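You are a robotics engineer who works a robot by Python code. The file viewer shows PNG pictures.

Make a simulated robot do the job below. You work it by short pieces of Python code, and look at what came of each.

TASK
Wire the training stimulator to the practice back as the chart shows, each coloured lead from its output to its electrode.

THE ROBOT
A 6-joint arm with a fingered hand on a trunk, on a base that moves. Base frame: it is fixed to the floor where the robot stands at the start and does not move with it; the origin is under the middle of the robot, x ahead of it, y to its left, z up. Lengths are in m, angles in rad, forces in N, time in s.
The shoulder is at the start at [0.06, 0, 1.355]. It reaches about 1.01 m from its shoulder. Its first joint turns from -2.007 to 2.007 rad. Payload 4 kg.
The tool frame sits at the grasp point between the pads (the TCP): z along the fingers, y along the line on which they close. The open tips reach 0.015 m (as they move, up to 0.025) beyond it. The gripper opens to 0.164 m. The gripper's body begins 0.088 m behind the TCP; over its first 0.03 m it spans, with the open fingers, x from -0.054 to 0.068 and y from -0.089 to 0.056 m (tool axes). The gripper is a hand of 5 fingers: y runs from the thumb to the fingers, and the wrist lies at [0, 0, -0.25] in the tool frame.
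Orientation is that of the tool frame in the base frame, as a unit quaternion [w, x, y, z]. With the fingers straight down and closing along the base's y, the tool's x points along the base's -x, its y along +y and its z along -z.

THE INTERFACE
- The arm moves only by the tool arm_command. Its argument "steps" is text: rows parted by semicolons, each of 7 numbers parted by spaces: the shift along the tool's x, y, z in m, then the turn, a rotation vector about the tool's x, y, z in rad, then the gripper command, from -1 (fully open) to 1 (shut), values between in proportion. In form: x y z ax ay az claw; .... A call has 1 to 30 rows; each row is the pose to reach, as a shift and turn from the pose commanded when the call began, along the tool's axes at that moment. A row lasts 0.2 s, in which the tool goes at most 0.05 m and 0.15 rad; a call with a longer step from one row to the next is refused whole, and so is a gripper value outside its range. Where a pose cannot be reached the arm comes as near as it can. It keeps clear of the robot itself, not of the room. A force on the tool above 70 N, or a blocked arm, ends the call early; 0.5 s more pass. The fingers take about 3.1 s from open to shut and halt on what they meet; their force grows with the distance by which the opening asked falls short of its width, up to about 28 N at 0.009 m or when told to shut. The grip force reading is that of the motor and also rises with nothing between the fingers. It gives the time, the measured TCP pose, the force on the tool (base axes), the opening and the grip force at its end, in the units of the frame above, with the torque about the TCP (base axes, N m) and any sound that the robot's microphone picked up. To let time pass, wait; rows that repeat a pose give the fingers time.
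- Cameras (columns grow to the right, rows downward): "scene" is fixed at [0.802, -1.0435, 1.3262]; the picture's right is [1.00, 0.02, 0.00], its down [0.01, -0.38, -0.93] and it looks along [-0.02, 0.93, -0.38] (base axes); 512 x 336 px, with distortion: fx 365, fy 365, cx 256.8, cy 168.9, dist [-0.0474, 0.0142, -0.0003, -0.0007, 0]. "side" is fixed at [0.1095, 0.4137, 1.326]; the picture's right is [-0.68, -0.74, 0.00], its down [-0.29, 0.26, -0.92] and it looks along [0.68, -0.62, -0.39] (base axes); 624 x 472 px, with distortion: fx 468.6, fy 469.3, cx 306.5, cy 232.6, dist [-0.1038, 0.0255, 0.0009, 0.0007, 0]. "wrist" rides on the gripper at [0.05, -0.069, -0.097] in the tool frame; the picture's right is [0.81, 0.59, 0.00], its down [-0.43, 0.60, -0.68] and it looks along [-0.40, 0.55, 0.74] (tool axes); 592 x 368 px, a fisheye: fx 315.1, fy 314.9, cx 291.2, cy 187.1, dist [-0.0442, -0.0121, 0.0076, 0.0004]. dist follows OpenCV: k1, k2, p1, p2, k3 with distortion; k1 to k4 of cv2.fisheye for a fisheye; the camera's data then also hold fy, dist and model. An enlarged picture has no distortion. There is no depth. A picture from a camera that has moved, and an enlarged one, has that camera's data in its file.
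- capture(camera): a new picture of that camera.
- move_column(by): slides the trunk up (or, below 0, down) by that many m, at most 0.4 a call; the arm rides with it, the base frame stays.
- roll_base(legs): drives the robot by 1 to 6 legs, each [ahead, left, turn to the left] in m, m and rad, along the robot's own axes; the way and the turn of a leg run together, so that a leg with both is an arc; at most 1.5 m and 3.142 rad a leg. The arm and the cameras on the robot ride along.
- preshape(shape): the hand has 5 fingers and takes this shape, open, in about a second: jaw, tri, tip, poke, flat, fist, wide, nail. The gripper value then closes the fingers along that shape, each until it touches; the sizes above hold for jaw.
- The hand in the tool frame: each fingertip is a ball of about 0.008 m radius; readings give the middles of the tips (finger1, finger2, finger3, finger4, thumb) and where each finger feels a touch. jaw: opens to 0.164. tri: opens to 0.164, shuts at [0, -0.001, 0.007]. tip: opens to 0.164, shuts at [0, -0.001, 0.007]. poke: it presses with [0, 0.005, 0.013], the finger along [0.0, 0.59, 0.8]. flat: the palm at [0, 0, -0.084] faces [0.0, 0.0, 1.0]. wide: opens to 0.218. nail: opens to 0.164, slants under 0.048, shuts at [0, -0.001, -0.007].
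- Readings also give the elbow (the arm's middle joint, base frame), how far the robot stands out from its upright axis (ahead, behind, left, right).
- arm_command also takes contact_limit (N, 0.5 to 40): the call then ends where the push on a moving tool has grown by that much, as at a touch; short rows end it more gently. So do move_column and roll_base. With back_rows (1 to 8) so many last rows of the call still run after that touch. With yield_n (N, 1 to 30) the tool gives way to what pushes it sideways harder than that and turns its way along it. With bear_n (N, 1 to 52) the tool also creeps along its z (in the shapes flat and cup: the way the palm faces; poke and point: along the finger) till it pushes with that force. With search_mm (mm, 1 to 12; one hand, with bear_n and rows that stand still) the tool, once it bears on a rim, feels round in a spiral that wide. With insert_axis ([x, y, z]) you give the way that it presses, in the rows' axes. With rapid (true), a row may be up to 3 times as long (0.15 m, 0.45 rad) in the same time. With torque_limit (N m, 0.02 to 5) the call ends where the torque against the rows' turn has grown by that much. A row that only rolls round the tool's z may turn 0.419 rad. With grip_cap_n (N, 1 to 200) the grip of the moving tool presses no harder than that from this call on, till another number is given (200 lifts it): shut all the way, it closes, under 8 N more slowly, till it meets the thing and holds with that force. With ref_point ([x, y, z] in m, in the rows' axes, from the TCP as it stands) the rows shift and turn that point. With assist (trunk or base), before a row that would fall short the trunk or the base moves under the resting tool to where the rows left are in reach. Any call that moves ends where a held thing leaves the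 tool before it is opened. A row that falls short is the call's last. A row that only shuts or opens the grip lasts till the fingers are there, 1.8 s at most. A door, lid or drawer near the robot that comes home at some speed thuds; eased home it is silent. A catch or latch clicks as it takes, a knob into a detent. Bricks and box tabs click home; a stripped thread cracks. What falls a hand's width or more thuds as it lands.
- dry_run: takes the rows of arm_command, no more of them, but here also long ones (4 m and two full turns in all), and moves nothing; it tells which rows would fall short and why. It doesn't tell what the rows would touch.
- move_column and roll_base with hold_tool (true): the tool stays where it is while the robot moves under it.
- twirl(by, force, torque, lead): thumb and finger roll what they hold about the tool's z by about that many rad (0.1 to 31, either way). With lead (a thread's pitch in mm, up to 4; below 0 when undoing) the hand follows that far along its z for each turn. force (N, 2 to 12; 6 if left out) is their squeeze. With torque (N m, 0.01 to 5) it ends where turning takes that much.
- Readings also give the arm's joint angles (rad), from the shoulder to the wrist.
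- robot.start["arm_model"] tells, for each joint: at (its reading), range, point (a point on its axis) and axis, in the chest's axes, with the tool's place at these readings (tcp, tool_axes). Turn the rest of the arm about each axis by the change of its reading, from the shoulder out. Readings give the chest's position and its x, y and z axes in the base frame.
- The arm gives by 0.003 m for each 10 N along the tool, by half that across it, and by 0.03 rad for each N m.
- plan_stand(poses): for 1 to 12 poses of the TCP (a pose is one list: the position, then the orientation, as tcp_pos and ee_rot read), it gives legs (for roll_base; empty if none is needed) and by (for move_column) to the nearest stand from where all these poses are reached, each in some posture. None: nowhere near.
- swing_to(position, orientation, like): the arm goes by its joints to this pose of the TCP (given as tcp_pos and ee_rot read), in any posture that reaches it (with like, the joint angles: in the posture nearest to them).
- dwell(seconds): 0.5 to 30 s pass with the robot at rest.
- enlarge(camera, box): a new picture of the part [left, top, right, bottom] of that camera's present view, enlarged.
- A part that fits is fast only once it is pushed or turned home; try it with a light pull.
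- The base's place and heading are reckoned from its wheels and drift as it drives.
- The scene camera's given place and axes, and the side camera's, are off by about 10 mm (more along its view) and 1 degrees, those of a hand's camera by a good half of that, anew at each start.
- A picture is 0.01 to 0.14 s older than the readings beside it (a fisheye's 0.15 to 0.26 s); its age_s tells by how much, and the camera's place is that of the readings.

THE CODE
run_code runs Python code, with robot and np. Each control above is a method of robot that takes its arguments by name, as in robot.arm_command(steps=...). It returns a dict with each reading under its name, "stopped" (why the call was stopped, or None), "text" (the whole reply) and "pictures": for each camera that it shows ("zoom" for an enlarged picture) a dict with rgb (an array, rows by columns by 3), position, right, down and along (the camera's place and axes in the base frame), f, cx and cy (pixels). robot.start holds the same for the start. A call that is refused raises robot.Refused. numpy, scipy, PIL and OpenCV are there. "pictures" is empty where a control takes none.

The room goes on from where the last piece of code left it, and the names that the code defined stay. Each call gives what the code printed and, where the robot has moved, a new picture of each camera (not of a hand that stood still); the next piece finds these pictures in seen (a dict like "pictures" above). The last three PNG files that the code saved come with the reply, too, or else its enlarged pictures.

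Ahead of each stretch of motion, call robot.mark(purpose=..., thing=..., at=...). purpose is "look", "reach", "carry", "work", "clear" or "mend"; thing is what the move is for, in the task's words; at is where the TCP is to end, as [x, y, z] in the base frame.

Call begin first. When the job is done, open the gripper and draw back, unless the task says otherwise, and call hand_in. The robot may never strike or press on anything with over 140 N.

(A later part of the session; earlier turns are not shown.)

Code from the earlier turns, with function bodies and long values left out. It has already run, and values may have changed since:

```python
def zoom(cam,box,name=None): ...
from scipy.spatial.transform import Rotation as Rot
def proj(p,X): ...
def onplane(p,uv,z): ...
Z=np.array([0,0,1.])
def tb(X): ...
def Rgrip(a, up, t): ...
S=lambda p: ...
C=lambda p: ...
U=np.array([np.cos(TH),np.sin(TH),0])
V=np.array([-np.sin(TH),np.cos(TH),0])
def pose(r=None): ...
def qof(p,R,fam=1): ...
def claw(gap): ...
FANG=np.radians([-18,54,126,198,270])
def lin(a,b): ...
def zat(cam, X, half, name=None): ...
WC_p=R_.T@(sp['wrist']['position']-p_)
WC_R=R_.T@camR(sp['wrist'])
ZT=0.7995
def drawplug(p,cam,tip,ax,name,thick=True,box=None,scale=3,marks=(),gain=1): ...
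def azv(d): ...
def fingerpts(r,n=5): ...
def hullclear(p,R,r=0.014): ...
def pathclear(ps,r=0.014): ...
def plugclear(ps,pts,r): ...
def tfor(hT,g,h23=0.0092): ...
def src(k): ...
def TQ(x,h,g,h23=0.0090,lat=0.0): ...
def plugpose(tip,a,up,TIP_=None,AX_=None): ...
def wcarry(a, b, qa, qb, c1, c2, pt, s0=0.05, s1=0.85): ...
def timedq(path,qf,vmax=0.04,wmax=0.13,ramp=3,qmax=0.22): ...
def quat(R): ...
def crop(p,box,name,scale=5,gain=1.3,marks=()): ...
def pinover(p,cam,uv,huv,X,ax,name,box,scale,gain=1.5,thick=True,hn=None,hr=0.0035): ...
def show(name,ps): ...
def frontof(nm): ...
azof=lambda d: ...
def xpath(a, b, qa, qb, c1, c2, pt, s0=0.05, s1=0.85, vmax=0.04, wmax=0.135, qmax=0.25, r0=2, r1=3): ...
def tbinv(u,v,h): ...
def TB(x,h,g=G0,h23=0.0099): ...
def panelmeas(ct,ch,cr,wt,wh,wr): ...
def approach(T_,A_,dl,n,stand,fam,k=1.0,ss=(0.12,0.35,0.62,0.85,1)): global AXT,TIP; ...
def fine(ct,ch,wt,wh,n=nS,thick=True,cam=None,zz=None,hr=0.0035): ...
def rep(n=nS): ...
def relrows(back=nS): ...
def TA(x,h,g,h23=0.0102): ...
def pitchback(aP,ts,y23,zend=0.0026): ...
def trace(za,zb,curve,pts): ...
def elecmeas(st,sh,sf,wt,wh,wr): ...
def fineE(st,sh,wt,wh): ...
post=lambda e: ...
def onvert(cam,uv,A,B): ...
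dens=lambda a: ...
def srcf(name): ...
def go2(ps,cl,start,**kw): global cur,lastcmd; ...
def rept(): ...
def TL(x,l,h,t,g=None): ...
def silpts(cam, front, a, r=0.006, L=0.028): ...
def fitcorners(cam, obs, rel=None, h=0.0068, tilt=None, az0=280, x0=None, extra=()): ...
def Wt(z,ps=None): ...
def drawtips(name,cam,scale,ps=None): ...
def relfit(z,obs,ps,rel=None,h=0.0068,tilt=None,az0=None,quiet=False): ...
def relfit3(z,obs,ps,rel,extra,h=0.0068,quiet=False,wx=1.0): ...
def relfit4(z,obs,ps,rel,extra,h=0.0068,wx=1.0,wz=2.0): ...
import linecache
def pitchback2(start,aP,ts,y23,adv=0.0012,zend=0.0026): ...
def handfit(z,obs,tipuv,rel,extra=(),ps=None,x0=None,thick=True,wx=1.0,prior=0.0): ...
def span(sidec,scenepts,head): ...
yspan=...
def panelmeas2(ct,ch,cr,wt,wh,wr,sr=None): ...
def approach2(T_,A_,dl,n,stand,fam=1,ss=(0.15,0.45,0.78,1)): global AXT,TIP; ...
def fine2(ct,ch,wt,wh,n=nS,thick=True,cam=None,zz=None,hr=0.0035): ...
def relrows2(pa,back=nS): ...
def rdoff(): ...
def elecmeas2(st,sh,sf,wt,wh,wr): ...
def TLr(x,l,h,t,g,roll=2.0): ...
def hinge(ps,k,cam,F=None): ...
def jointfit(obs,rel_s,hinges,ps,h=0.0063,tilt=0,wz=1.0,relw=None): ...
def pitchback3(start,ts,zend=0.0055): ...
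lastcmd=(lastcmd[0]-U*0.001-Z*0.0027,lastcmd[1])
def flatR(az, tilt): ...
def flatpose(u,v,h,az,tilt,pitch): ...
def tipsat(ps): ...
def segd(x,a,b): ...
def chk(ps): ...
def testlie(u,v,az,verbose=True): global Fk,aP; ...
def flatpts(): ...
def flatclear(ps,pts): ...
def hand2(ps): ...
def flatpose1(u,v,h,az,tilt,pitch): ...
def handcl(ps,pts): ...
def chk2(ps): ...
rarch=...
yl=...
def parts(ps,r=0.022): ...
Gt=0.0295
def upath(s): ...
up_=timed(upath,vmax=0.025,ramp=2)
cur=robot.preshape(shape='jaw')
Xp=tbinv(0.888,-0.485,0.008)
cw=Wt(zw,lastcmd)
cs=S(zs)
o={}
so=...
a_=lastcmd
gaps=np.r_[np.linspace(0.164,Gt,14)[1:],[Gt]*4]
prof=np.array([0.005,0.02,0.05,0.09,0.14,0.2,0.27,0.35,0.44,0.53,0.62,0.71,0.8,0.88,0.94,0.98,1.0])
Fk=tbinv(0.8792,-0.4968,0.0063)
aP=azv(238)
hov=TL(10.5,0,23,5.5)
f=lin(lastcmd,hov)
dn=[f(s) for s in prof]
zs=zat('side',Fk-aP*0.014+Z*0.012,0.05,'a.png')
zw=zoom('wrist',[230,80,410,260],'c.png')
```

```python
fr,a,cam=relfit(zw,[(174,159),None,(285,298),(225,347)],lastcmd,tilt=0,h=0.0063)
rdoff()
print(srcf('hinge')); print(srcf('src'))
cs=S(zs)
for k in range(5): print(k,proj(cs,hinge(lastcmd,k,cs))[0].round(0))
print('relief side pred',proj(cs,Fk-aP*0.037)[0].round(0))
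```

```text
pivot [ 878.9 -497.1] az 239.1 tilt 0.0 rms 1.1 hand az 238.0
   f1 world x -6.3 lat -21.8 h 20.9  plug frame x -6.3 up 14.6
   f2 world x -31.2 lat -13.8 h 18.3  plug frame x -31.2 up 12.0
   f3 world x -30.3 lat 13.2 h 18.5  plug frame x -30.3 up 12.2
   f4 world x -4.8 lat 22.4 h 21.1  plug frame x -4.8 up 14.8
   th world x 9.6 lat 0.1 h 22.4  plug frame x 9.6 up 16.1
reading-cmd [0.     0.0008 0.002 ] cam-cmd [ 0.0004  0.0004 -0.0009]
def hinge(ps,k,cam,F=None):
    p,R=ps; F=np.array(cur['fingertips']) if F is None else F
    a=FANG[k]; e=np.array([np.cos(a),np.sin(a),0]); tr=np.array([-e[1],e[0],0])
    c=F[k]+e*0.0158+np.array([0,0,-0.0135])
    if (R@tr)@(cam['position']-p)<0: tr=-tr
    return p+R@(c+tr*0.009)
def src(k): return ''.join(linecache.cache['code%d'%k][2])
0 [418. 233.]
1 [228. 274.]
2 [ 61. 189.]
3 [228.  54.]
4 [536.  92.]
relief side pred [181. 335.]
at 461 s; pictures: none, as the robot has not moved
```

```python
fr,a,cam,psr=jointfit([(174,159),None,(285,298),(225,347)],(181,338),[(0,(428,217)),(1,(219,261))],lastcmd)
ks_=sorted(int(k[4:]) for k in linecache.cache if k.startswith('code') and k[4:].isdigit())
hit=[k for k in ks_ if 'pitchback3(' in src(k)]; print(hit,ks_[-1])
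```

```text
pivot [ 879.8 -496.8] az 239.5 tilt 0.0 hand az 238.0 hand off uvh [-0.4 -0.1  2.2] [ 1.  3. -1. -4. -0. -1. -1. -2. -6.  2.  7.  0. -0. -0.  2.  0.]
   f1 world x -5.4 lat -22.7 h 23.1  plug frame x -5.4 up 16.8
   f2 world x -30.3 lat -14.5 h 20.5  plug frame x -30.3 up 14.2
   f3 world x -29.2 lat 12.5 h 20.7  plug frame x -29.2 up 14.4
   f4 world x -3.6 lat 21.5 h 23.3  plug frame x -3.6 up 17.0
   th world x 10.6 lat -0.9 h 24.5  plug frame x 10.6 up 18.2
[334, 335, 361, 376, 382] 382
at 461 s; pictures: none, as the robot has not moved
```

```python
lastcmd=(lastcmd[0]+Z*0.0018,lastcmd[1])
fr,a,cam=relfit(zw,[(174,159),None,(285,298),(225,347)],lastcmd,tilt=0,h=0.0063)
aP=azv(239.2); Fk=fr.copy()
ps=[TL(x,0,h,t) for x,h,t in [(10.0,22,5.2),(9.7,19.5,4.8),(9.6,17.3,4.5),(9.8,15.6,4.3),(10.1,14.3,4.2)]]
robot.mark(purpose='reach',thing='blue lead, thick plug: tip it up by its pin',at=ps[-1][0].tolist())
go2(ps,claw(Gt),lastcmd,contact_limit=4,grip_cap_n=1); print(cur['fingertips']); rept(); rdoff()
Xg=Fk-aP*0.014+Z*0.012
zw=zoom('wrist',[230,80,410,260],'a.png'); zc=zat('scene',Xg,0.05,'b.png'); zs=zat('side',Xg,0.06,'c.png')
```

```text
pivot [ 880.  -496.7] az 239.2 tilt 0.0 rms 1.8 hand az 238.0
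   f1 world x -5.5 lat -22.5 h 22.7  plug frame x -5.5 up 16.4
   f2 world x -30.4 lat -14.5 h 20.1  plug frame x -30.4 up 13.8
   f3 world x -29.5 lat 12.5 h 20.3  plug frame x -29.5 up 14.0
   f4 world x -3.9 lat 21.7 h 22.9  plug frame x -3.9 up 16.6
   th world x 10.5 lat -0.6 h 24.2  plug frame x 10.5 up 17.9
stop None F [ 0.  -0.5  1.3] gap 0.0286 grip 0.1 ['touch: [-, -, -, -, [-0.0011, -0.0186, 0.0111]]']
[[0.022, -0.0066, 0.0074], [0.0137, 0.0198, 0.0066], [-0.0125, 0.0182, 0.0074], [-0.0222, -0.0073, 0.0072], [0.0002, -0.023, 0.0078]]
F along 0.5 lat 0.1 z 1.3
f1 x -6.8 lat -22.2 h 11.1 | f2 x -33.2 lat -13.9 h 10.0 | f3 x -31.5 lat 12.3 h 9.3 | f4 x -6.1 lat 22.0 h 11.3 | th x 9.6 lat -0.4 h 11.8 | 
reading-cmd [ 0.0003  0.0008 -0.0014] cam-cmd [0.0003 0.0035 0.0087]
at 463 s; pictures: scene, wrist, side, a.png, b.png, c.png
```

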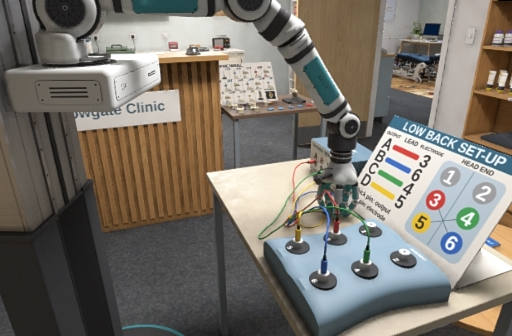

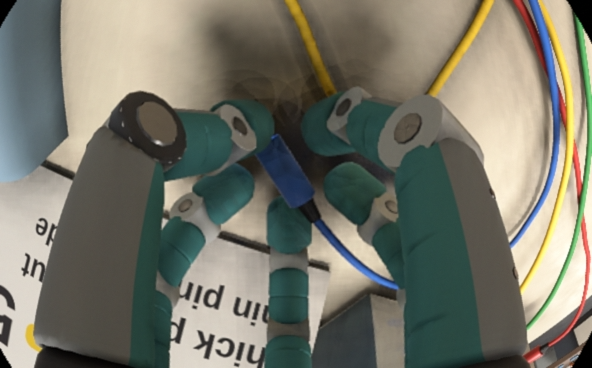

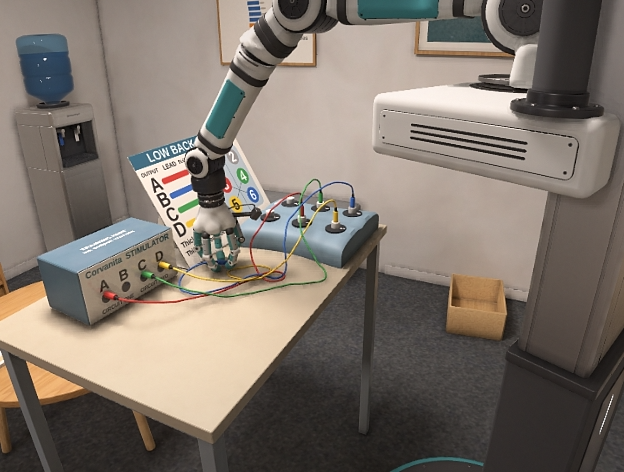

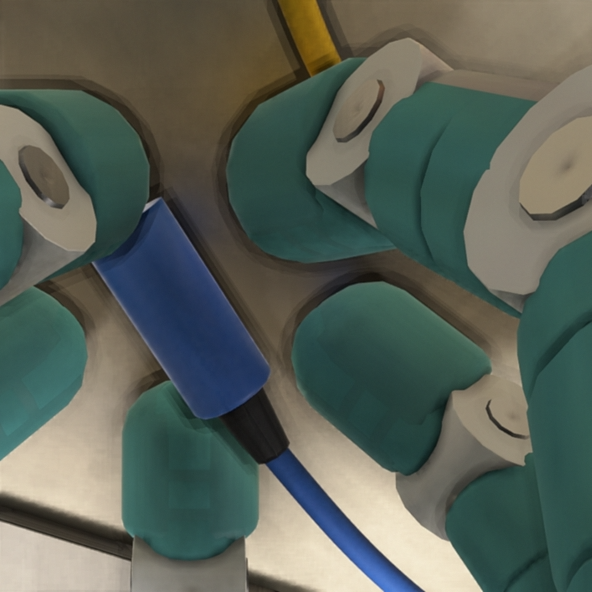

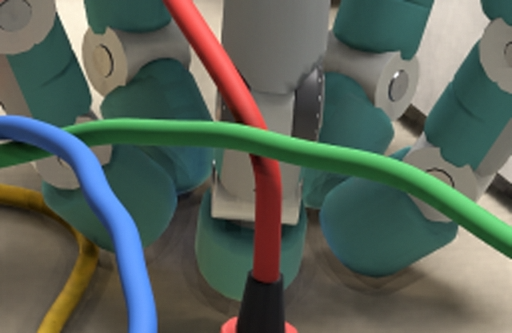

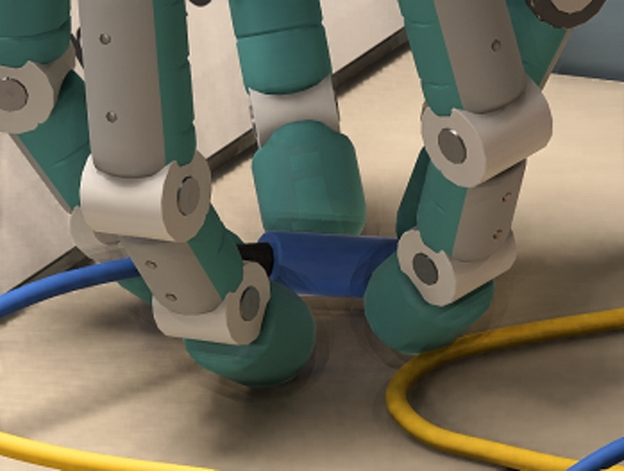

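```python
cs=S(zs)
print([proj(cs,hinge(lastcmd,k,cs))[0].round(0) for k in (0,1)])
fr,a,cam,psT=jointfit([(161,198),(93,262),(270,372),(195,415)],(232,256),[(0,(423,270+4)),(1,(250,302+4))],lastcmd,tilt=None,relw=(274,455))
drawplug(zw,cam,fr+a*0.009,a,'a.png',thick=True,scale=1.5); drawtips('a.png',cam,1.5,psT)
r_=robot.capture(camera='wrist'); pw=r_['pictures']['wrist']; p,R=lastcmd
print('cam-cmd',tb(np.array(pw['position'])-(p+R@WC_p)+Z*ZT).round(4), 'along diff',np.degrees(np.arccos(np.clip(np.array(pw['along'])@(R@WC_R)[:,2],-1,1))))
print(tb(Fk),r_.get('tcp_pos'),p)
```

```text
[array([418., 271.]), array([250., 301.])]
pivot [ 880.3 -493.6] az 242.3 tilt 24.2 hand az 239.2 hand off uvh [-3.   1.5  0.4] [ -0.   3.  -8. -10.   2.  -2.   3.   5.   2.   0.  -6.  -2.   2.   1.   5.  -0.  -3.   0.   0.   0.]
   f1 world x -4.2 lat -23.9 h 12.9  plug frame x -9.0 up 3.7
   f2 world x -30.1 lat -14.2 h 11.7  plug frame x -32.2 up -7.9
   f3 world x -27.1 lat 11.9 h 11.1  plug frame x -29.1 up -7.3
   f4 world x -1.2 lat 20.2 h 13.1  plug frame x -6.3 up 5.2
   th world x 13.3 lat -3.0 h 13.7  plug frame x 6.7 up 11.7
cam-cmd [ 0.001   0.0011 -0.0021] along diff 0.6597157452075249
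[ 0.88   -0.4967  0.0063] None [ 1.003  -0.1256  0.8189]
at 463 s; pictures: a.png
```

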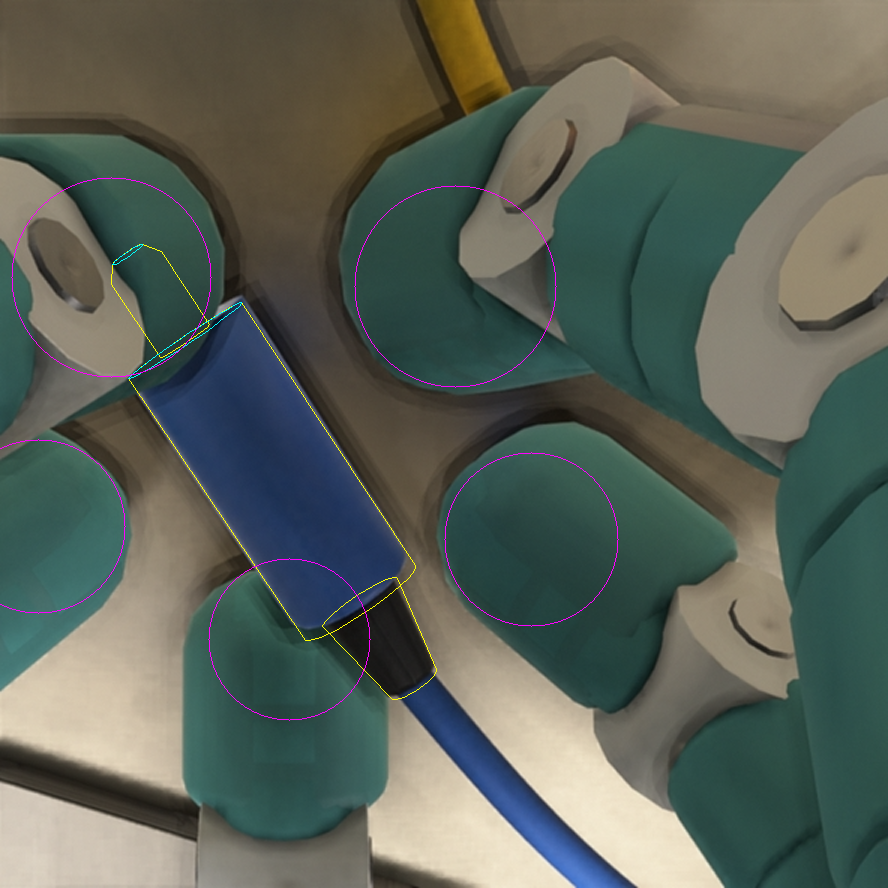

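```python
G3=0.026
ps=[TL(10.1,0.7,14.2,4.0,G3),TL(10.1,1.3,14.1,3.8,G3)]
go2(ps,claw(G3),lastcmd); print(cur['fingertips']); rept(); rdoff()
zw=zoom('wrist',[230,80,410,260],'a.png'); zc=zat('scene',Xg,0.05,'b.png'); zs=zat('side',Xg,0.06,'c.png')
```

```text
stop None F [ 0.2 -0.4  0.6] gap 0.0307 grip 1.1 ['touch: [-, -, -, -, [0.0006, -0.0193, 0.0129]]']
[[0.0192, -0.0063, 0.0067], [0.0131, 0.017, 0.0062], [-0.013, 0.0164, 0.0062], [-0.0195, -0.0061, 0.0058], [-0.0001, -0.0221, 0.0057]]
F along 0.4 lat 0.3 z 0.6
f1 x -5.1 lat -18.2 h 12.1 | f2 x -28.3 lat -12.2 h 10.9 | f3 x -27.8 lat 13.9 h 10.9 | f4 x -5.4 lat 20.5 h 12.9 | th x 10.6 lat 1.1 h 14.2 | 
reading-cmd [-0.      0.0006 -0.0012] cam-cmd [ 0.0012  0.0039 -0.0018]
at 463 s; pictures: scene, wrist, side, a.png, b.png, c.png
```

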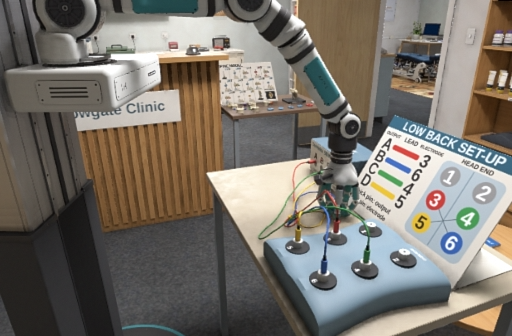

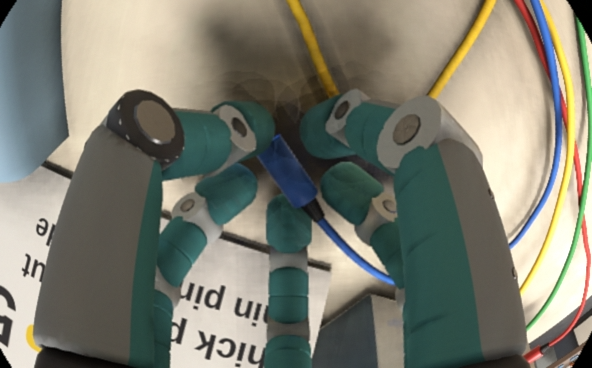

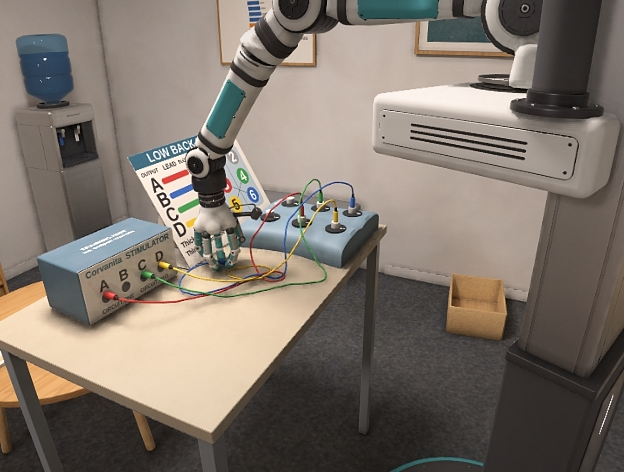

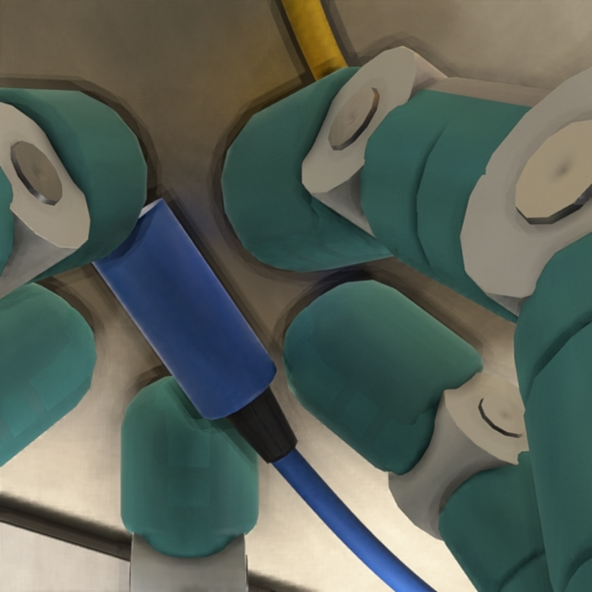

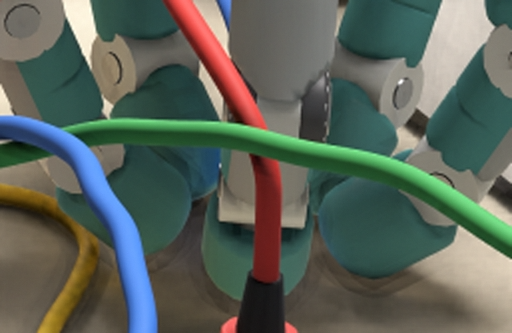

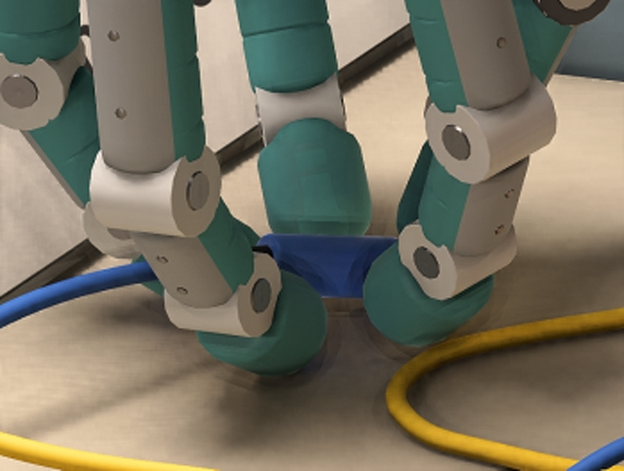

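```python
print('now'); fr,a,cam=relfit(zw,[(163,199),(93,262),(276,372),(200,416)],lastcmd,rel=(283,454),h=0.0063+0.0008)
drawplug(zw,cam,fr+a*0.009,a,'a.png',thick=True,scale=1.5); drawtips('a.png',cam,1.5,lastcmd)
print('now, two corners, tilt 21'); _=relfit(zw,[(163,199),None,(276,372),None],lastcmd,tilt=21,h=0.0063+0.0008)
print('ref'); _=relfit(zw,[(187,215),None,(290,393),None],lastcmd,tilt=21,h=0.0063+0.0008)
cs=S(zs); print([proj(cs,hinge(lastcmd,k,cs))[0].round(0) for k in (0,1)])
_=jointfit([(163,199),(93,262),(276,372),(200,416)],(232,256),[(0,(426,259+4)),(1,(260,295+4))],lastcmd,tilt=None,relw=(283,454))
```

```text
now
pivot [ 882.8 -497.5] az 239.5 tilt 16.3 rms 3.1 hand az 239.2
   f1 world x -3.9 lat -20.7 h 13.2  plug frame x -7.1 up 4.5
   f2 world x -27.1 lat -14.5 h 12.2  plug frame x -29.2 up -3.0
   f3 world x -26.4 lat 11.6 h 12.2  plug frame x -28.5 up -2.8
   f4 world x -4.0 lat 18.0 h 14.1  plug frame x -7.5 up 5.4
   th world x 11.9 lat -1.4 h 15.3  plug frame x 7.4 up 10.9
now, two corners, tilt 21
pivot [ 882.5 -497.4] az 240.5 tilt 21.0 rms 1.4 hand az 239.2
   f1 world x -4.4 lat -20.3 h 13.2  plug frame x -8.4 up 3.8
   f2 world x -27.5 lat -13.7 h 12.2  plug frame x -29.7 up -5.5
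   f3 world x -26.3 lat 12.4 h 12.2  plug frame x -28.6 up -5.1
   f4 world x -3.8 lat 18.4 h 14.1  plug frame x -8.2 up 4.8
   th world x 11.7 lat -1.4 h 15.3  plug frame x 5.9 up 11.4
ref
pivot [ 883.4 -493.9] az 237.1 tilt 21.0 rms 2.3 hand az 239.2
   f1 world x 0.3 lat -19.4 h 13.2  plug frame x -4.0 up 5.4
   f2 world x -23.2 lat -14.1 h 12.2  plug frame x -25.6 up -4.0
   f3 world x -23.5 lat 12.0 h 12.2  plug frame x -25.9 up -4.0
   f4 world x -1.3 lat 19.3 h 14.1  plug frame x -5.9 up 5.7
   th world x 15.3 lat 0.5 h 15.3  plug frame x 9.2 up 12.7
[array([415., 257.]), array([268., 286.])]
pivot [ 880.8 -496. ] az 242.3 tilt 22.0 hand az 239.2 hand off uvh [-2.   1.3 -0.9] [-0.  3. -5. -7.  2. -2.  4.  4. -1.  0. -4. -1. -4.  2.  9. -2. -2.  1. -1.  0.]
   f1 world x -4.8 lat -20.4 h 12.3  plug frame x -8.9 up 3.4
   f2 world x -27.7 lat -13.0 h 11.3  plug frame x -29.8 up -6.2
   f3 world x -25.7 lat 13.0 h 11.3  plug frame x -27.9 up -5.4
   f4 world x -2.9 lat 18.3 h 13.2  plug frame x -7.6 up 4.9
   th world x 12.0 lat -1.9 h 14.4  plug frame x 5.8 up 11.5
at 463 s; pictures: a.png
```

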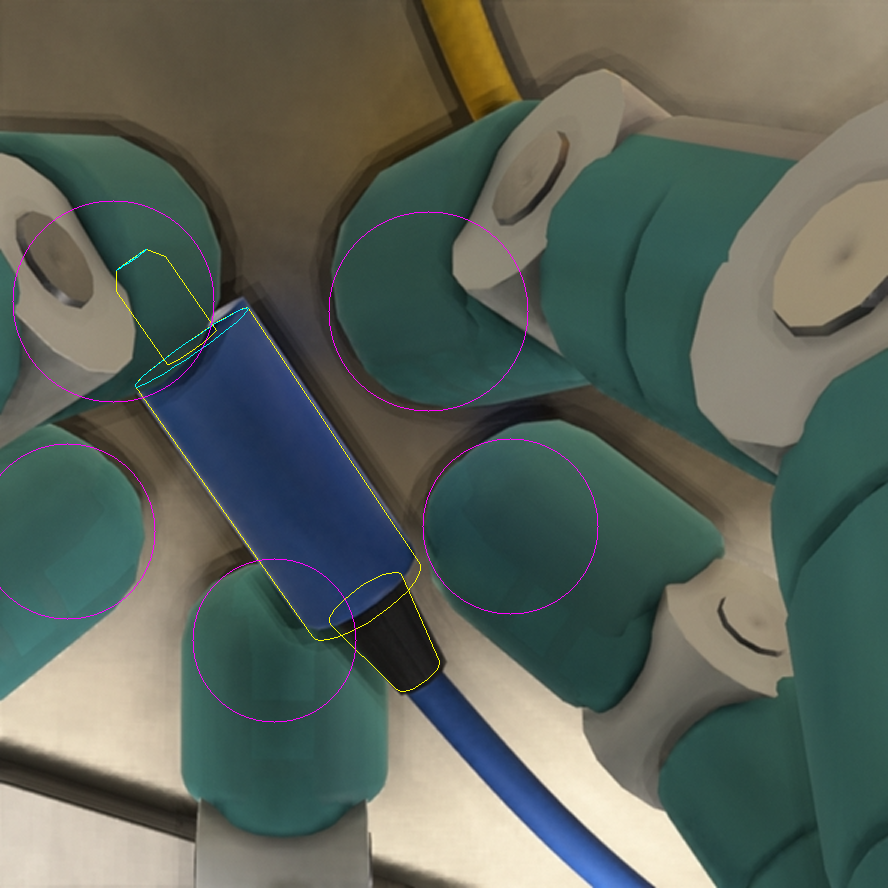

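```python
b0=lastcmd; cY=Fk+aP*0.009+np.cross(Z,aP)*0.0015; az0=azof(aP)
def yawp(s,dA=26,d=U*0.002-V*0.005):
    Q=Rot.from_rotvec(Z*np.radians(dA*s)).as_matrix(); return cY+Q@(b0[0]-cY)+d*s,Q@b0[1]
ps=[yawp(s) for s in (0.08,0.24,0.44,0.64,0.82,0.94,1.0)]
aP_old,Fk_old=aP,Fk
aP=azv(az0+26); pb_=pitchback3(ps[-1],(8,21,35,48.5)); print(pathclear(ps+pb_,0.021),parts(pb_[-1]),min(plugclear(pb_,yspan,0.021)),[qof(*x,1) is not None for x in pb_])
Fk=cY+U*0.002-V*0.005-aP*0.009
robot.mark(purpose='reach',thing='blue lead, thick plug: turn it for the grip',at=ps[-1][0].tolist())
go2(ps,claw(G3),lastcmd,contact_limit=4); print(cur['fingertips']); rept(); rdoff()
Xg=Fk-aP*0.014+Z*0.012
zw=zoom('wrist',[230,80,410,260],'a.png'); zc=zat('scene',Xg,0.05,'b.png'); zs=zat('side',Xg,0.06,'c.png')
```

```text
{'table': 0.0043, 'stim': 0.0095} (np.float64(0.0095), [-0.054, 0.0, -0.115], [0.942, -0.4, 0.111]) 0.015 [True, True, True, True]
stop stopped in row 7: the held thing left the tool; the commanded pose is now the measured one F [-0.6 -0.6  0.1] gap 0.028 grip 0.7 []
[[0.0192, -0.0063, 0.0067], [0.0114, 0.017, 0.0058], [-0.0121, 0.0166, 0.0064], [-0.0195, -0.0061, 0.0058], [-0.0001, -0.0221, 0.0057]]
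F along 0.4 lat -0.7 z 0.1
f1 x -4.8 lat -18.6 h 12.3 | f2 x -28.0 lat -10.3 h 11.6 | f3 x -27.1 lat 13.1 h 10.9 | f4 x -4.4 lat 20.1 h 13.1 | th x 11.2 lat 0.5 h 14.4 | 
reading-cmd [ 0.001  -0.0002 -0.001 ] cam-cmd [-0.0122  0.0343 -0.0029]
at 466 s; pictures: scene, wrist, side, a.png, b.png, c.png
```

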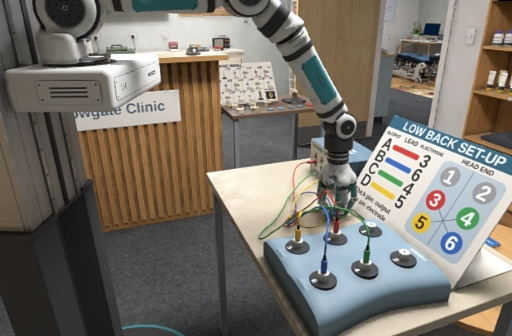

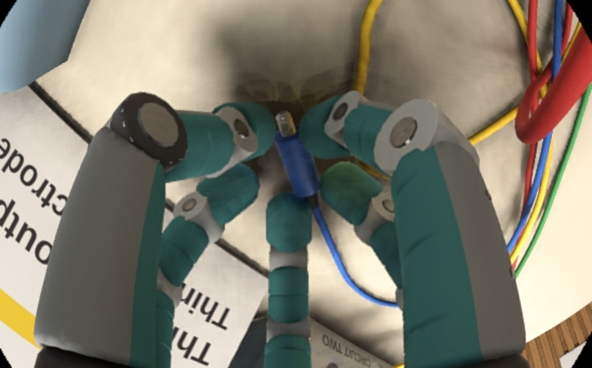

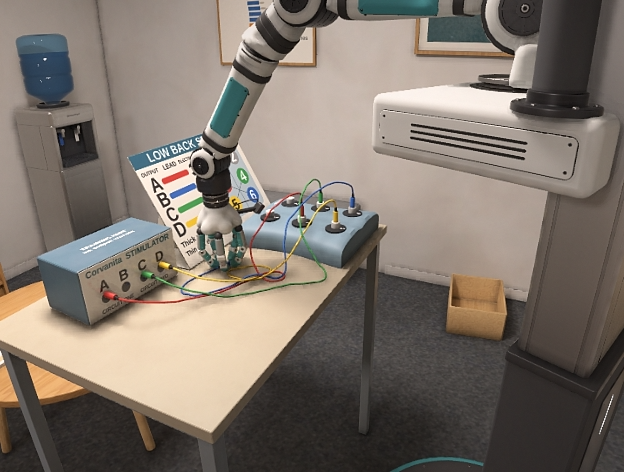

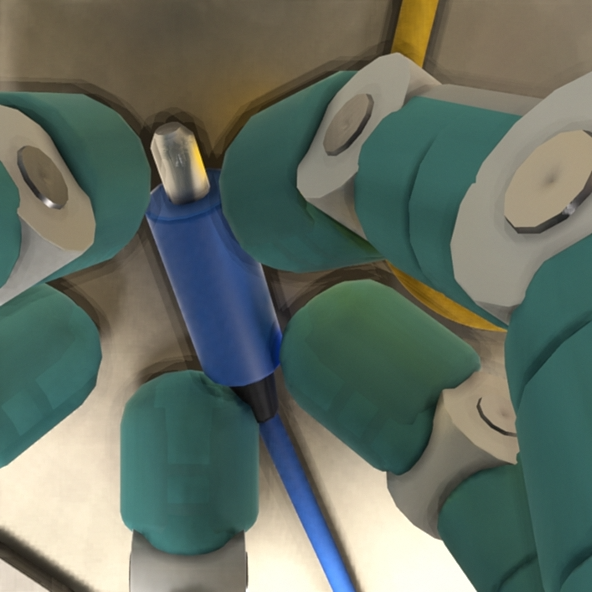

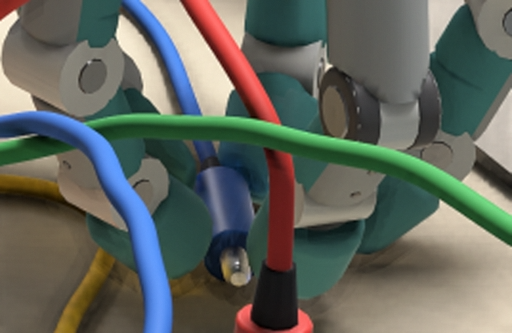

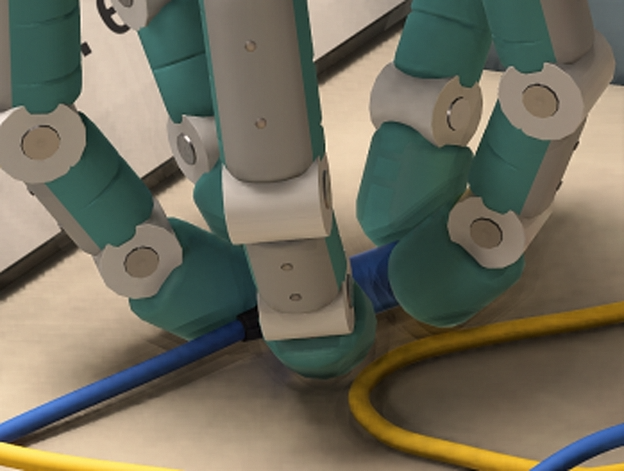

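```python
print(tb(lastcmd[0]),tb(pose()[0]),azof(-pose()[1][:,1]),azof(-lastcmd[1][:,1]))
lastcmd=(lastcmd[0]+U*0.0005-Z*0.0008,lastcmd[1])
fr,a,cam=relfit(zw,[(220,176),(147,213),(280,358),(207,378)],lastcmd,rel=(268,415),tilt=0,h=0.0063)
drawplug(zw,cam,fr+a*0.009,a,'a.png',thick=True,scale=1.5); drawtips('a.png',cam,1.5,lastcmd)
cs=S(zs); print('cord',[tb(onplane(cs,uv,ZT+h)).round(4).tolist() for uv,h in [((243,329),0.006),((180,358),0.004),((100,390),0.003),((10,428),0.0025)]])
print('scene front',tb(onplane(C(zc),(233,256),ZT+0.0063)).round(4))
sv=(Fk,aP)
for az in (244,250):
  for u in (0.865,0.875,0.885):
    row=[]
    for v in (-0.50,-0.515,-0.53,-0.545):
        Fk=tbinv(u,v,0.0063); aP=azv(az); b=TL(12.1,0,12,3.2,0.026); pb_=pitchback3(b,(40,44,48.5))
        row.append('stim %s red %.0f loop %.0f %s'%([round(parts(x)[0]*1e3) for x in pb_],plugclear([b],rarch,0.021)[0]*1e3+4,plugclear([b],yl,0.022)[0]*1e3+4,'ok' if qof(*pb_[-1],1) is not None else 'NO'))
    print(az,u,' | '.join(row))
Fk,aP=sv
```

```text
[ 0.8802 -0.49    0.0195] [ 0.8811 -0.4901  0.0185] 264.20148624193365 265.2
pivot [ 872.3 -500.9] az 247.3 tilt 0.0 rms 6.1 hand az 265.2
   f1 world x -1.0 lat -12.8 h 12.4  plug frame x -1.0 up 6.1
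   f2 world x -25.6 lat -12.5 h 11.8  plug frame x -25.6 up 5.5
   f3 world x -32.4 lat 10.0 h 11.2  plug frame x -32.4 up 4.9
   f4 world x -13.1 lat 24.0 h 13.3  plug frame x -13.1 up 7.0
   th world x 8.0 lat 10.4 h 14.5  plug frame x 8.0 up 8.2
cord [[0.8851, -0.4677, 0.006], [0.8915, -0.4558, 0.004], [0.8989, -0.4403, 0.003], [0.9057, -0.4216, 0.0025]]
scene front [ 0.8699 -0.5006  0.0063]
244 0.865 stim [8, 3, -5] red 0 loop 0 NO | stim [12, 4, -5] red -10 loop 3 NO | stim [12, 5, -1] red -19 loop 10 NO | stim [21, 12, 4] red -23 loop 17 NO
244 0.875 stim [2, -2, -5] red -1 loop 2 NO | stim [6, -2, -7] red -10 loop 8 NO | stim [7, -2, -8] red -16 loop 15 NO | stim [16, 8, 3] red -16 loop 23 NO
244 0.885 stim [-8, -10, -12] red 1 loop 8 NO | stim [6, -2, -12] red -5 loop 14 NO | stim [5, -2, -12] red -8 loop 20 NO | stim [10, 2, -6] red -6 loop 28 NO
250 0.865 stim [10, 8, 4] red -6 loop 0 ok | stim [18, 12, 6] red -15 loop 3 ok | stim [19, 11, 6] red -22 loop 9 ok | stim [26, 17, 9] red -18 loop 15 ok
250 0.875 stim [0, -2, -3] red -5 loop 3 NO | stim [12, 4, -2] red -11 loop 9 NO | stim [14, 4, -3] red -14 loop 15 NO | stim [18, 10, 5] red -10 loop 20 ok
250 0.885 stim [-2, -7, -12] red 0 loop 8 NO | stim [3, 1, -5] red -4 loop 14 NO | stim [7, 0, -5] red -4 loop 21 NO | stim [13, 3, -3] red 0 loop 27 NO
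at 466 s; pictures: a.png
```

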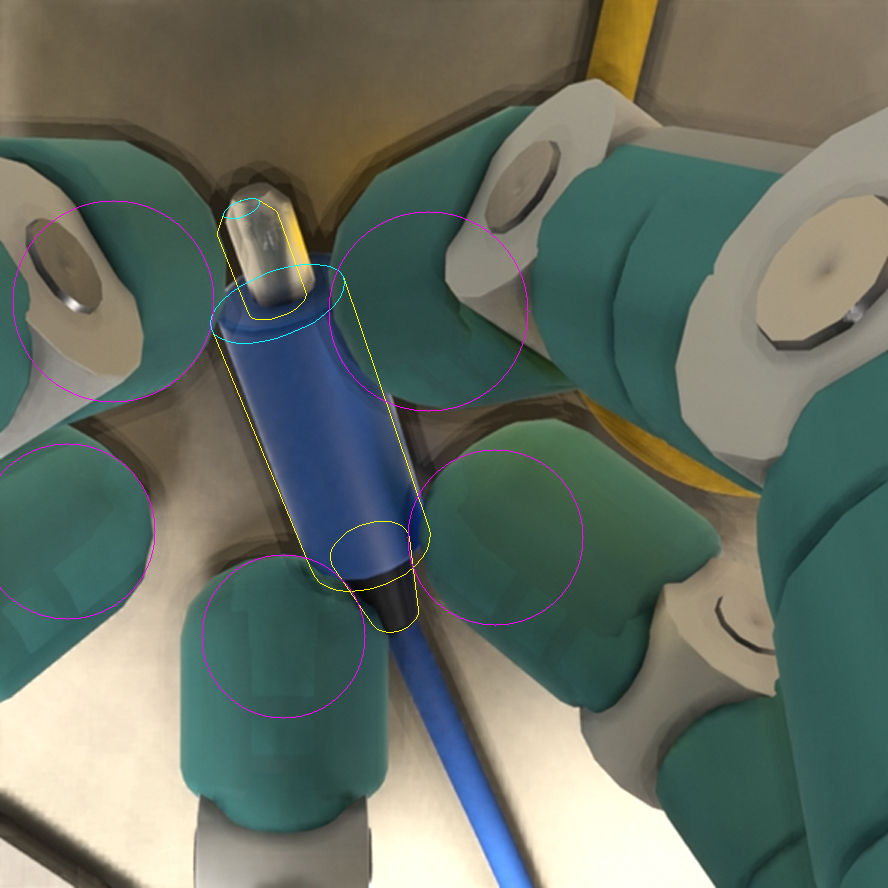

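```python
def pitchroll(start,ts,roll=14,zend=0.0055,zr=0.004,t0=10):
    p_,R_=start; PV=np.array([0,0.017,0.005]); m0=p_+R_@PV; ps=[]
    for t in ts:
        w=np.clip((t-t0)/(48.5-t0),0,1)
        z=zend*(max(0,t-2)/46.5)**1.5+0.0003*min(1,t/6)+zr*w
        la=np.cross(Z,aP); r=np.radians(roll*w); up=Z*np.cos(r)-la*np.sin(r)
        R=Rgrip(aP,up,np.radians(t)); ps.append((m0+Z*z-R@PV,R))
    return ps
def tabcl(ps,r=0.021):
    H=fingerpts(r); X=ps[0]+H[:,:3]@ps[1].T; return round(((X[:,2]-ZT-H[:,3]).min())*1e3,1)
for az in (244,248):
    Fk=tbinv(0.871,-0.502,0.0063); aP=azv(az); b=TL(12.1,0,13.7,3.5,0.026)
    for roll in (0,10,15,20):
        pb_=pitchroll(b,(3.5,14,28,35,41,48.5),roll,zr=roll*0.00025)
        print(az,roll,'stim',[round(parts(x)[0]*1e3) for x in pb_[2:]],'red',[round(x*1e3+4) for x in plugclear(pb_,rarch,0.021)],'loop',[round(x*1e3+4) for x in plugclear(pb_,yl,0.021)],'ysp',round(min(plugclear(pb_,yspan,0.021))*1e3+4),'tab',[tabcl(x) for x in pb_],[None if q is None else round(q[3],2) for q in [qof(*x,1) for x in pb_[-2:]]])
Fk,aP=sv
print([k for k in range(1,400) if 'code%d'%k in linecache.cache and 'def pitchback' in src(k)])
```

```text
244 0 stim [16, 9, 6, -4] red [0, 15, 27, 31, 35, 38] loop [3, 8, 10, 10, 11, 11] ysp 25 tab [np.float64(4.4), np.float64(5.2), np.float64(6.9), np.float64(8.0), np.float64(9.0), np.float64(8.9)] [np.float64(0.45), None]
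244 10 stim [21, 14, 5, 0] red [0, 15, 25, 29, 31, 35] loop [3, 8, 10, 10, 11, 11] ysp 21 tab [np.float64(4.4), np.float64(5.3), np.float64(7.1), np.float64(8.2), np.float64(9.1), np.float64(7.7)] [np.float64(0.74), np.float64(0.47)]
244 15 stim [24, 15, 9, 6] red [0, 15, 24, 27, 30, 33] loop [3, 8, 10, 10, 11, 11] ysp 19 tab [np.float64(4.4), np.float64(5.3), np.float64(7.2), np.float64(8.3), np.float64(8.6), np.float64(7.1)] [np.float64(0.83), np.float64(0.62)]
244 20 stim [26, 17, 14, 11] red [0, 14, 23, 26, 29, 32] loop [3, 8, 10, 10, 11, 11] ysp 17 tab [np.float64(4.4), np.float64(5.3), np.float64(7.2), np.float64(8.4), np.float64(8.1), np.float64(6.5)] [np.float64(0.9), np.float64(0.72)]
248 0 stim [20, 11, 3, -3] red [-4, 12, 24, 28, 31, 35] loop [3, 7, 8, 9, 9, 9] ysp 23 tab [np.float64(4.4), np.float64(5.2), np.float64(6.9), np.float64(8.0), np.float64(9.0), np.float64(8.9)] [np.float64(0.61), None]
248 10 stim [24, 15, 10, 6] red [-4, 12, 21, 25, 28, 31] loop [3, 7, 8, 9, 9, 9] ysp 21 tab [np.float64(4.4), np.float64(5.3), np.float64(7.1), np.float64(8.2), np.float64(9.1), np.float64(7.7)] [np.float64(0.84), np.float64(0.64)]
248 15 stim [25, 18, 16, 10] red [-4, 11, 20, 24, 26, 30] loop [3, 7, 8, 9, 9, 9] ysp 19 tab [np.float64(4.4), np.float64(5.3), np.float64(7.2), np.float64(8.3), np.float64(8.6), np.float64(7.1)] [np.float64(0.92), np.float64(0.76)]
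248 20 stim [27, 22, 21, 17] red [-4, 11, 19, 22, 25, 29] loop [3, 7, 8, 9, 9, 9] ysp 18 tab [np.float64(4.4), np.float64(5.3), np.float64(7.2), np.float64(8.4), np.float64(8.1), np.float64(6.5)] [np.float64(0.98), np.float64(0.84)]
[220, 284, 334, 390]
at 466 s; pictures: none, as the robot has not moved
```

```python
for u,az in ((0.871,233),(0.876,236),(0.88,238)):
    Fk=tbinv(u,-0.502,0.0063); aP=azv(az); b=TL(12.1,0,13.7,3.5,0.026)
    for roll in (15,20,25,30):
        pb_=pitchroll(b,(3.5,14,28,35,41,45,48.5),roll,zr=roll*0.0003)
        print(u,az,roll,'stim',[round(parts(x)[0]*1e3) for x in pb_[2:]],'chart',[hullclear(*x,0.021).get('chart') for x in pb_[-1:]],'red',[round(x*1e3+4) for x in plugclear(pb_,rarch,0.021)][:3],'loop',[round(x*1e3+4) for x in plugclear(pb_,yl,0.021)],'ysp',round(min(plugclear(pb_,yspan,0.021))*1e3+4),'tab',min(tabcl(x) for x in pb_[2:]),[None if q is None else round(q[3],2) for q in [qof(*x,1) for x in pb_[-2:]]],parts(pb_[-1])[1])
Fk,aP=sv
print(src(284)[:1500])
```

```text
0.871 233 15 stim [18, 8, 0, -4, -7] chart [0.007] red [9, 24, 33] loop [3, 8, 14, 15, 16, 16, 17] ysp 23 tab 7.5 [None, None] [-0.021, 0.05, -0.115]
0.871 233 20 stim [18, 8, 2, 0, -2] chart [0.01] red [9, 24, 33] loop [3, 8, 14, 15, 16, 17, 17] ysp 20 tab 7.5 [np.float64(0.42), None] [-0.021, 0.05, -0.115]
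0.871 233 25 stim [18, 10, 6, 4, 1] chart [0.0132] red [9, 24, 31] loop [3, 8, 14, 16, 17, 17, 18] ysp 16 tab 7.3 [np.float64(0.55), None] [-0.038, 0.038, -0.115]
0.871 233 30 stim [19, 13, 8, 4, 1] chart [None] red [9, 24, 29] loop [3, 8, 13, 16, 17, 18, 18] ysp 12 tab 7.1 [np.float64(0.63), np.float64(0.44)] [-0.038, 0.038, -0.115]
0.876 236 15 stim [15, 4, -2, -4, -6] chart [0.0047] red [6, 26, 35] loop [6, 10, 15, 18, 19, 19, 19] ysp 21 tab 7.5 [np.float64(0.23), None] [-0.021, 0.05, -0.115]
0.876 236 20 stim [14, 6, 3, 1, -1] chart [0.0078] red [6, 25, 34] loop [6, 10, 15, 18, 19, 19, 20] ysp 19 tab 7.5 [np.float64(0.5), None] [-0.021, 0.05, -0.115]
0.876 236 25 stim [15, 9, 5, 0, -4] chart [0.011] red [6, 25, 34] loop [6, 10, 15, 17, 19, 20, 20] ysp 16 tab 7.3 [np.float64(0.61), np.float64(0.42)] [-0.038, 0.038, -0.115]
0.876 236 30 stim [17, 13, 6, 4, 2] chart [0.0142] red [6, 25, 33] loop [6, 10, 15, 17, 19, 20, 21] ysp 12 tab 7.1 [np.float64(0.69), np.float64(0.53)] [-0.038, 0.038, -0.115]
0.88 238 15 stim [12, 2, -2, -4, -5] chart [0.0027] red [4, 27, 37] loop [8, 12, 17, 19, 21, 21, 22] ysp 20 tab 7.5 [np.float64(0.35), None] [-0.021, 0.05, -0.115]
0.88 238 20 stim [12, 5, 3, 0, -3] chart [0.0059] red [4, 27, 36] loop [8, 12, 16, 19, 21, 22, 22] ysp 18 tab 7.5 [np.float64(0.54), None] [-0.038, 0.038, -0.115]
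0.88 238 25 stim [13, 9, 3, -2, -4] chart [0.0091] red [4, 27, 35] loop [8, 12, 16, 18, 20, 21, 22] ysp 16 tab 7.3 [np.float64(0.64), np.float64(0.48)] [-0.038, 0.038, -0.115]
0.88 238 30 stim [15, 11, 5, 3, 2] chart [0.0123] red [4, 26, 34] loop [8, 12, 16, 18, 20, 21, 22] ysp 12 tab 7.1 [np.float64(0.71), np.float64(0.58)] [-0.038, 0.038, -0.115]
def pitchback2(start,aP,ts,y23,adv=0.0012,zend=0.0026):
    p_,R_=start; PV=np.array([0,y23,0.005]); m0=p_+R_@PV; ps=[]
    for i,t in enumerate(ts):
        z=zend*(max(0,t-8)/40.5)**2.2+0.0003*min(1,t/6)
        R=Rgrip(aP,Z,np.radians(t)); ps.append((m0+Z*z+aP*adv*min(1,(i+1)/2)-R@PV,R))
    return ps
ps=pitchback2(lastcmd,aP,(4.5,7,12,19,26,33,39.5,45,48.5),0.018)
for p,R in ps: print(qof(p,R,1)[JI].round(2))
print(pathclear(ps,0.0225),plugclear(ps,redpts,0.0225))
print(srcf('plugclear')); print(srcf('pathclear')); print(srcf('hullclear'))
at 466 s; pictures: none, as the robot has not moved
```

```python
def PVp(x,l,h,t,g=0.0295,daz=0,roll=0):
    r=0.008+g/2; m=np.array([0,0.809*r,0.0066]); la=np.cross(Z,aP)
    c=Fk+aP*x*1e-3+la*l*1e-3; c=np.array([c[0],c[1],ZT+h*1e-3])
    a=Rot.from_rotvec(Z*np.radians(daz)).as_matrix()@aP; l2=np.cross(Z,a)
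    R=Rgrip(a,Z*np.cos(np.radians(roll))-l2*np.sin(np.radians(roll)),np.radians(t)); return c-R@m,R
def tipsP(ps,g):
    r=0.008+g/2; la=np.cross(Z,aP); o=[]
    for n,an in zip('f1 f2 f3 f4 th'.split(),FANG):
        x=ps[0]+ps[1]@np.array([r*np.cos(an),r*np.sin(an),0.0066]); o.append('%s %.1f %.1f %.1f'%(n,(x-Fk)@aP*1e3,(x-Fk)@la*1e3,tb(x)[2]*1e3))
    return ' | '.join(o)
Fk0=tbinv(0.8712,-0.5022,0.0063); aP=azv(246.5); Fk=Fk0
lastcmd=(lastcmd[0],Rot.from_rotvec(Z*np.radians(-0.7)).as_matrix()@lastcmd[1])
print('now   ',tipsP(lastcmd,G3))
sh=U*0.003-V*0.003
Fk=Fk0+sh
b0=lastcmd; p1=(b0[0]+sh*0.6,b0[1]); p2=(b0[0]+sh,b0[1])
ps=[p1,p2,PVp(-29.0,-0.9,11.8,9,G3,17.5),PVp(-30,-0.9,12,14,Gt,15),PVp(-30.8,-0.9,12.2,16,Gt,9),PVp(-31.2,-0.8,12.2,15,Gt,3.5),PVp(-31.3,-0.7,12.2,13,Gt,0.5),PVp(-31.3,-0.7,12.2,12,Gt,0)]
gs=[G3,G3,G3,Gt,Gt,Gt,Gt,Gt]
for p_,g in zip(ps,gs): print(tipsP(p_,g),plugclear([p_],rarch,0.022),plugclear([p_],yl,0.022))
```

```text
now    f1 -2.3 -13.1 12.5 | f2 -26.9 -13.1 11.0 | f3 -34.5 10.4 11.0 | f4 -14.6 24.9 12.5 | th 5.3 10.4 13.5
f1 -2.9 -14.6 12.5 | f2 -27.5 -14.6 11.0 | f3 -35.1 8.8 11.0 | f4 -15.2 23.3 12.5 | th 4.7 8.8 13.5 [-0.0] [0.004]
f1 -2.3 -13.1 12.5 | f2 -26.9 -13.1 11.0 | f3 -34.5 10.4 11.0 | f4 -14.6 24.9 12.5 | th 5.3 10.4 13.5 [0.001] [0.005]
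f1 -0.9 -13.0 15.5 | f2 -25.3 -12.7 11.8 | f3 -32.7 10.9 11.8 | f4 -12.9 25.1 15.5 | th 6.8 10.4 17.7 [0.007] [0.005]
f1 -0.6 -15.4 18.2 | f2 -26.5 -13.8 12.0 | f3 -33.5 12.0 12.0 | f4 -11.8 26.4 18.2 | th 8.6 9.4 22.0 [0.008] [0.005]
f1 -3.3 -18.4 19.2 | f2 -28.7 -14.1 12.2 | f3 -32.9 12.3 12.2 | f4 -10.0 24.3 19.2 | th 8.3 5.3 23.5 [0.01] [0.006]
f1 -5.4 -20.9 18.8 | f2 -30.4 -14.1 12.2 | f3 -32.0 12.5 12.2 | f4 -8.0 22.3 18.8 | th 8.5 1.6 22.9 [0.012] [0.006]
f1 -6.3 -22.1 17.9 | f2 -31.2 -14.1 12.2 | f3 -31.4 12.7 12.2 | f4 -6.7 21.2 17.9 | th 8.8 -0.4 21.5 [0.012] [0.004]
f1 -6.4 -22.3 17.5 | f2 -31.3 -14.1 12.2 | f3 -31.3 12.7 12.2 | f4 -6.4 20.9 17.5 | th 9.0 -0.7 20.8 [0.012] [0.004]
at 466 s; pictures: none, as the robot has not moved
```

```python
robot.mark(purpose='mend',thing='blue lead, thick plug: line the hand up with it again',at=ps[-1][0].tolist())
go2(ps,[claw(g) for g in gs],lastcmd,contact_limit=4); print(cur['fingertips']); rept(); rdoff()
Xg=Fk-aP*0.014+Z*0.012
zw=zoom('wrist',[230,80,410,260],'a.png'); zc=zat('scene',Xg,0.05,'b.png'); zs=zat('side',Xg,0.06,'c.png')
```

```text
stop None F [-1.  -0.3  0.8] gap 0.0313 grip 0.0 []
[[0.0216, -0.007, 0.0058], [0.0132, 0.0178, 0.0059], [-0.0133, 0.0192, 0.0062], [-0.0218, -0.0069, 0.0071], [-0.0002, -0.0235, 0.0067]]
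F along 0.3 lat -1.0 z 0.8
f1 x -7.5 lat -22.0 h 17.6 | f2 x -31.7 lat -13.4 h 12.1 | f3 x -32.7 lat 13.1 h 11.5 | f4 x -7.0 lat 21.4 h 16.2 | th x 8.9 lat -0.3 h 20.2 | 
reading-cmd [ 0.0007  0.0006 -0.0008] cam-cmd [ 0.0101 -0.0304 -0.0127]
at 467 s; pictures: scene, wrist, side, a.png, b.png, c.png
```

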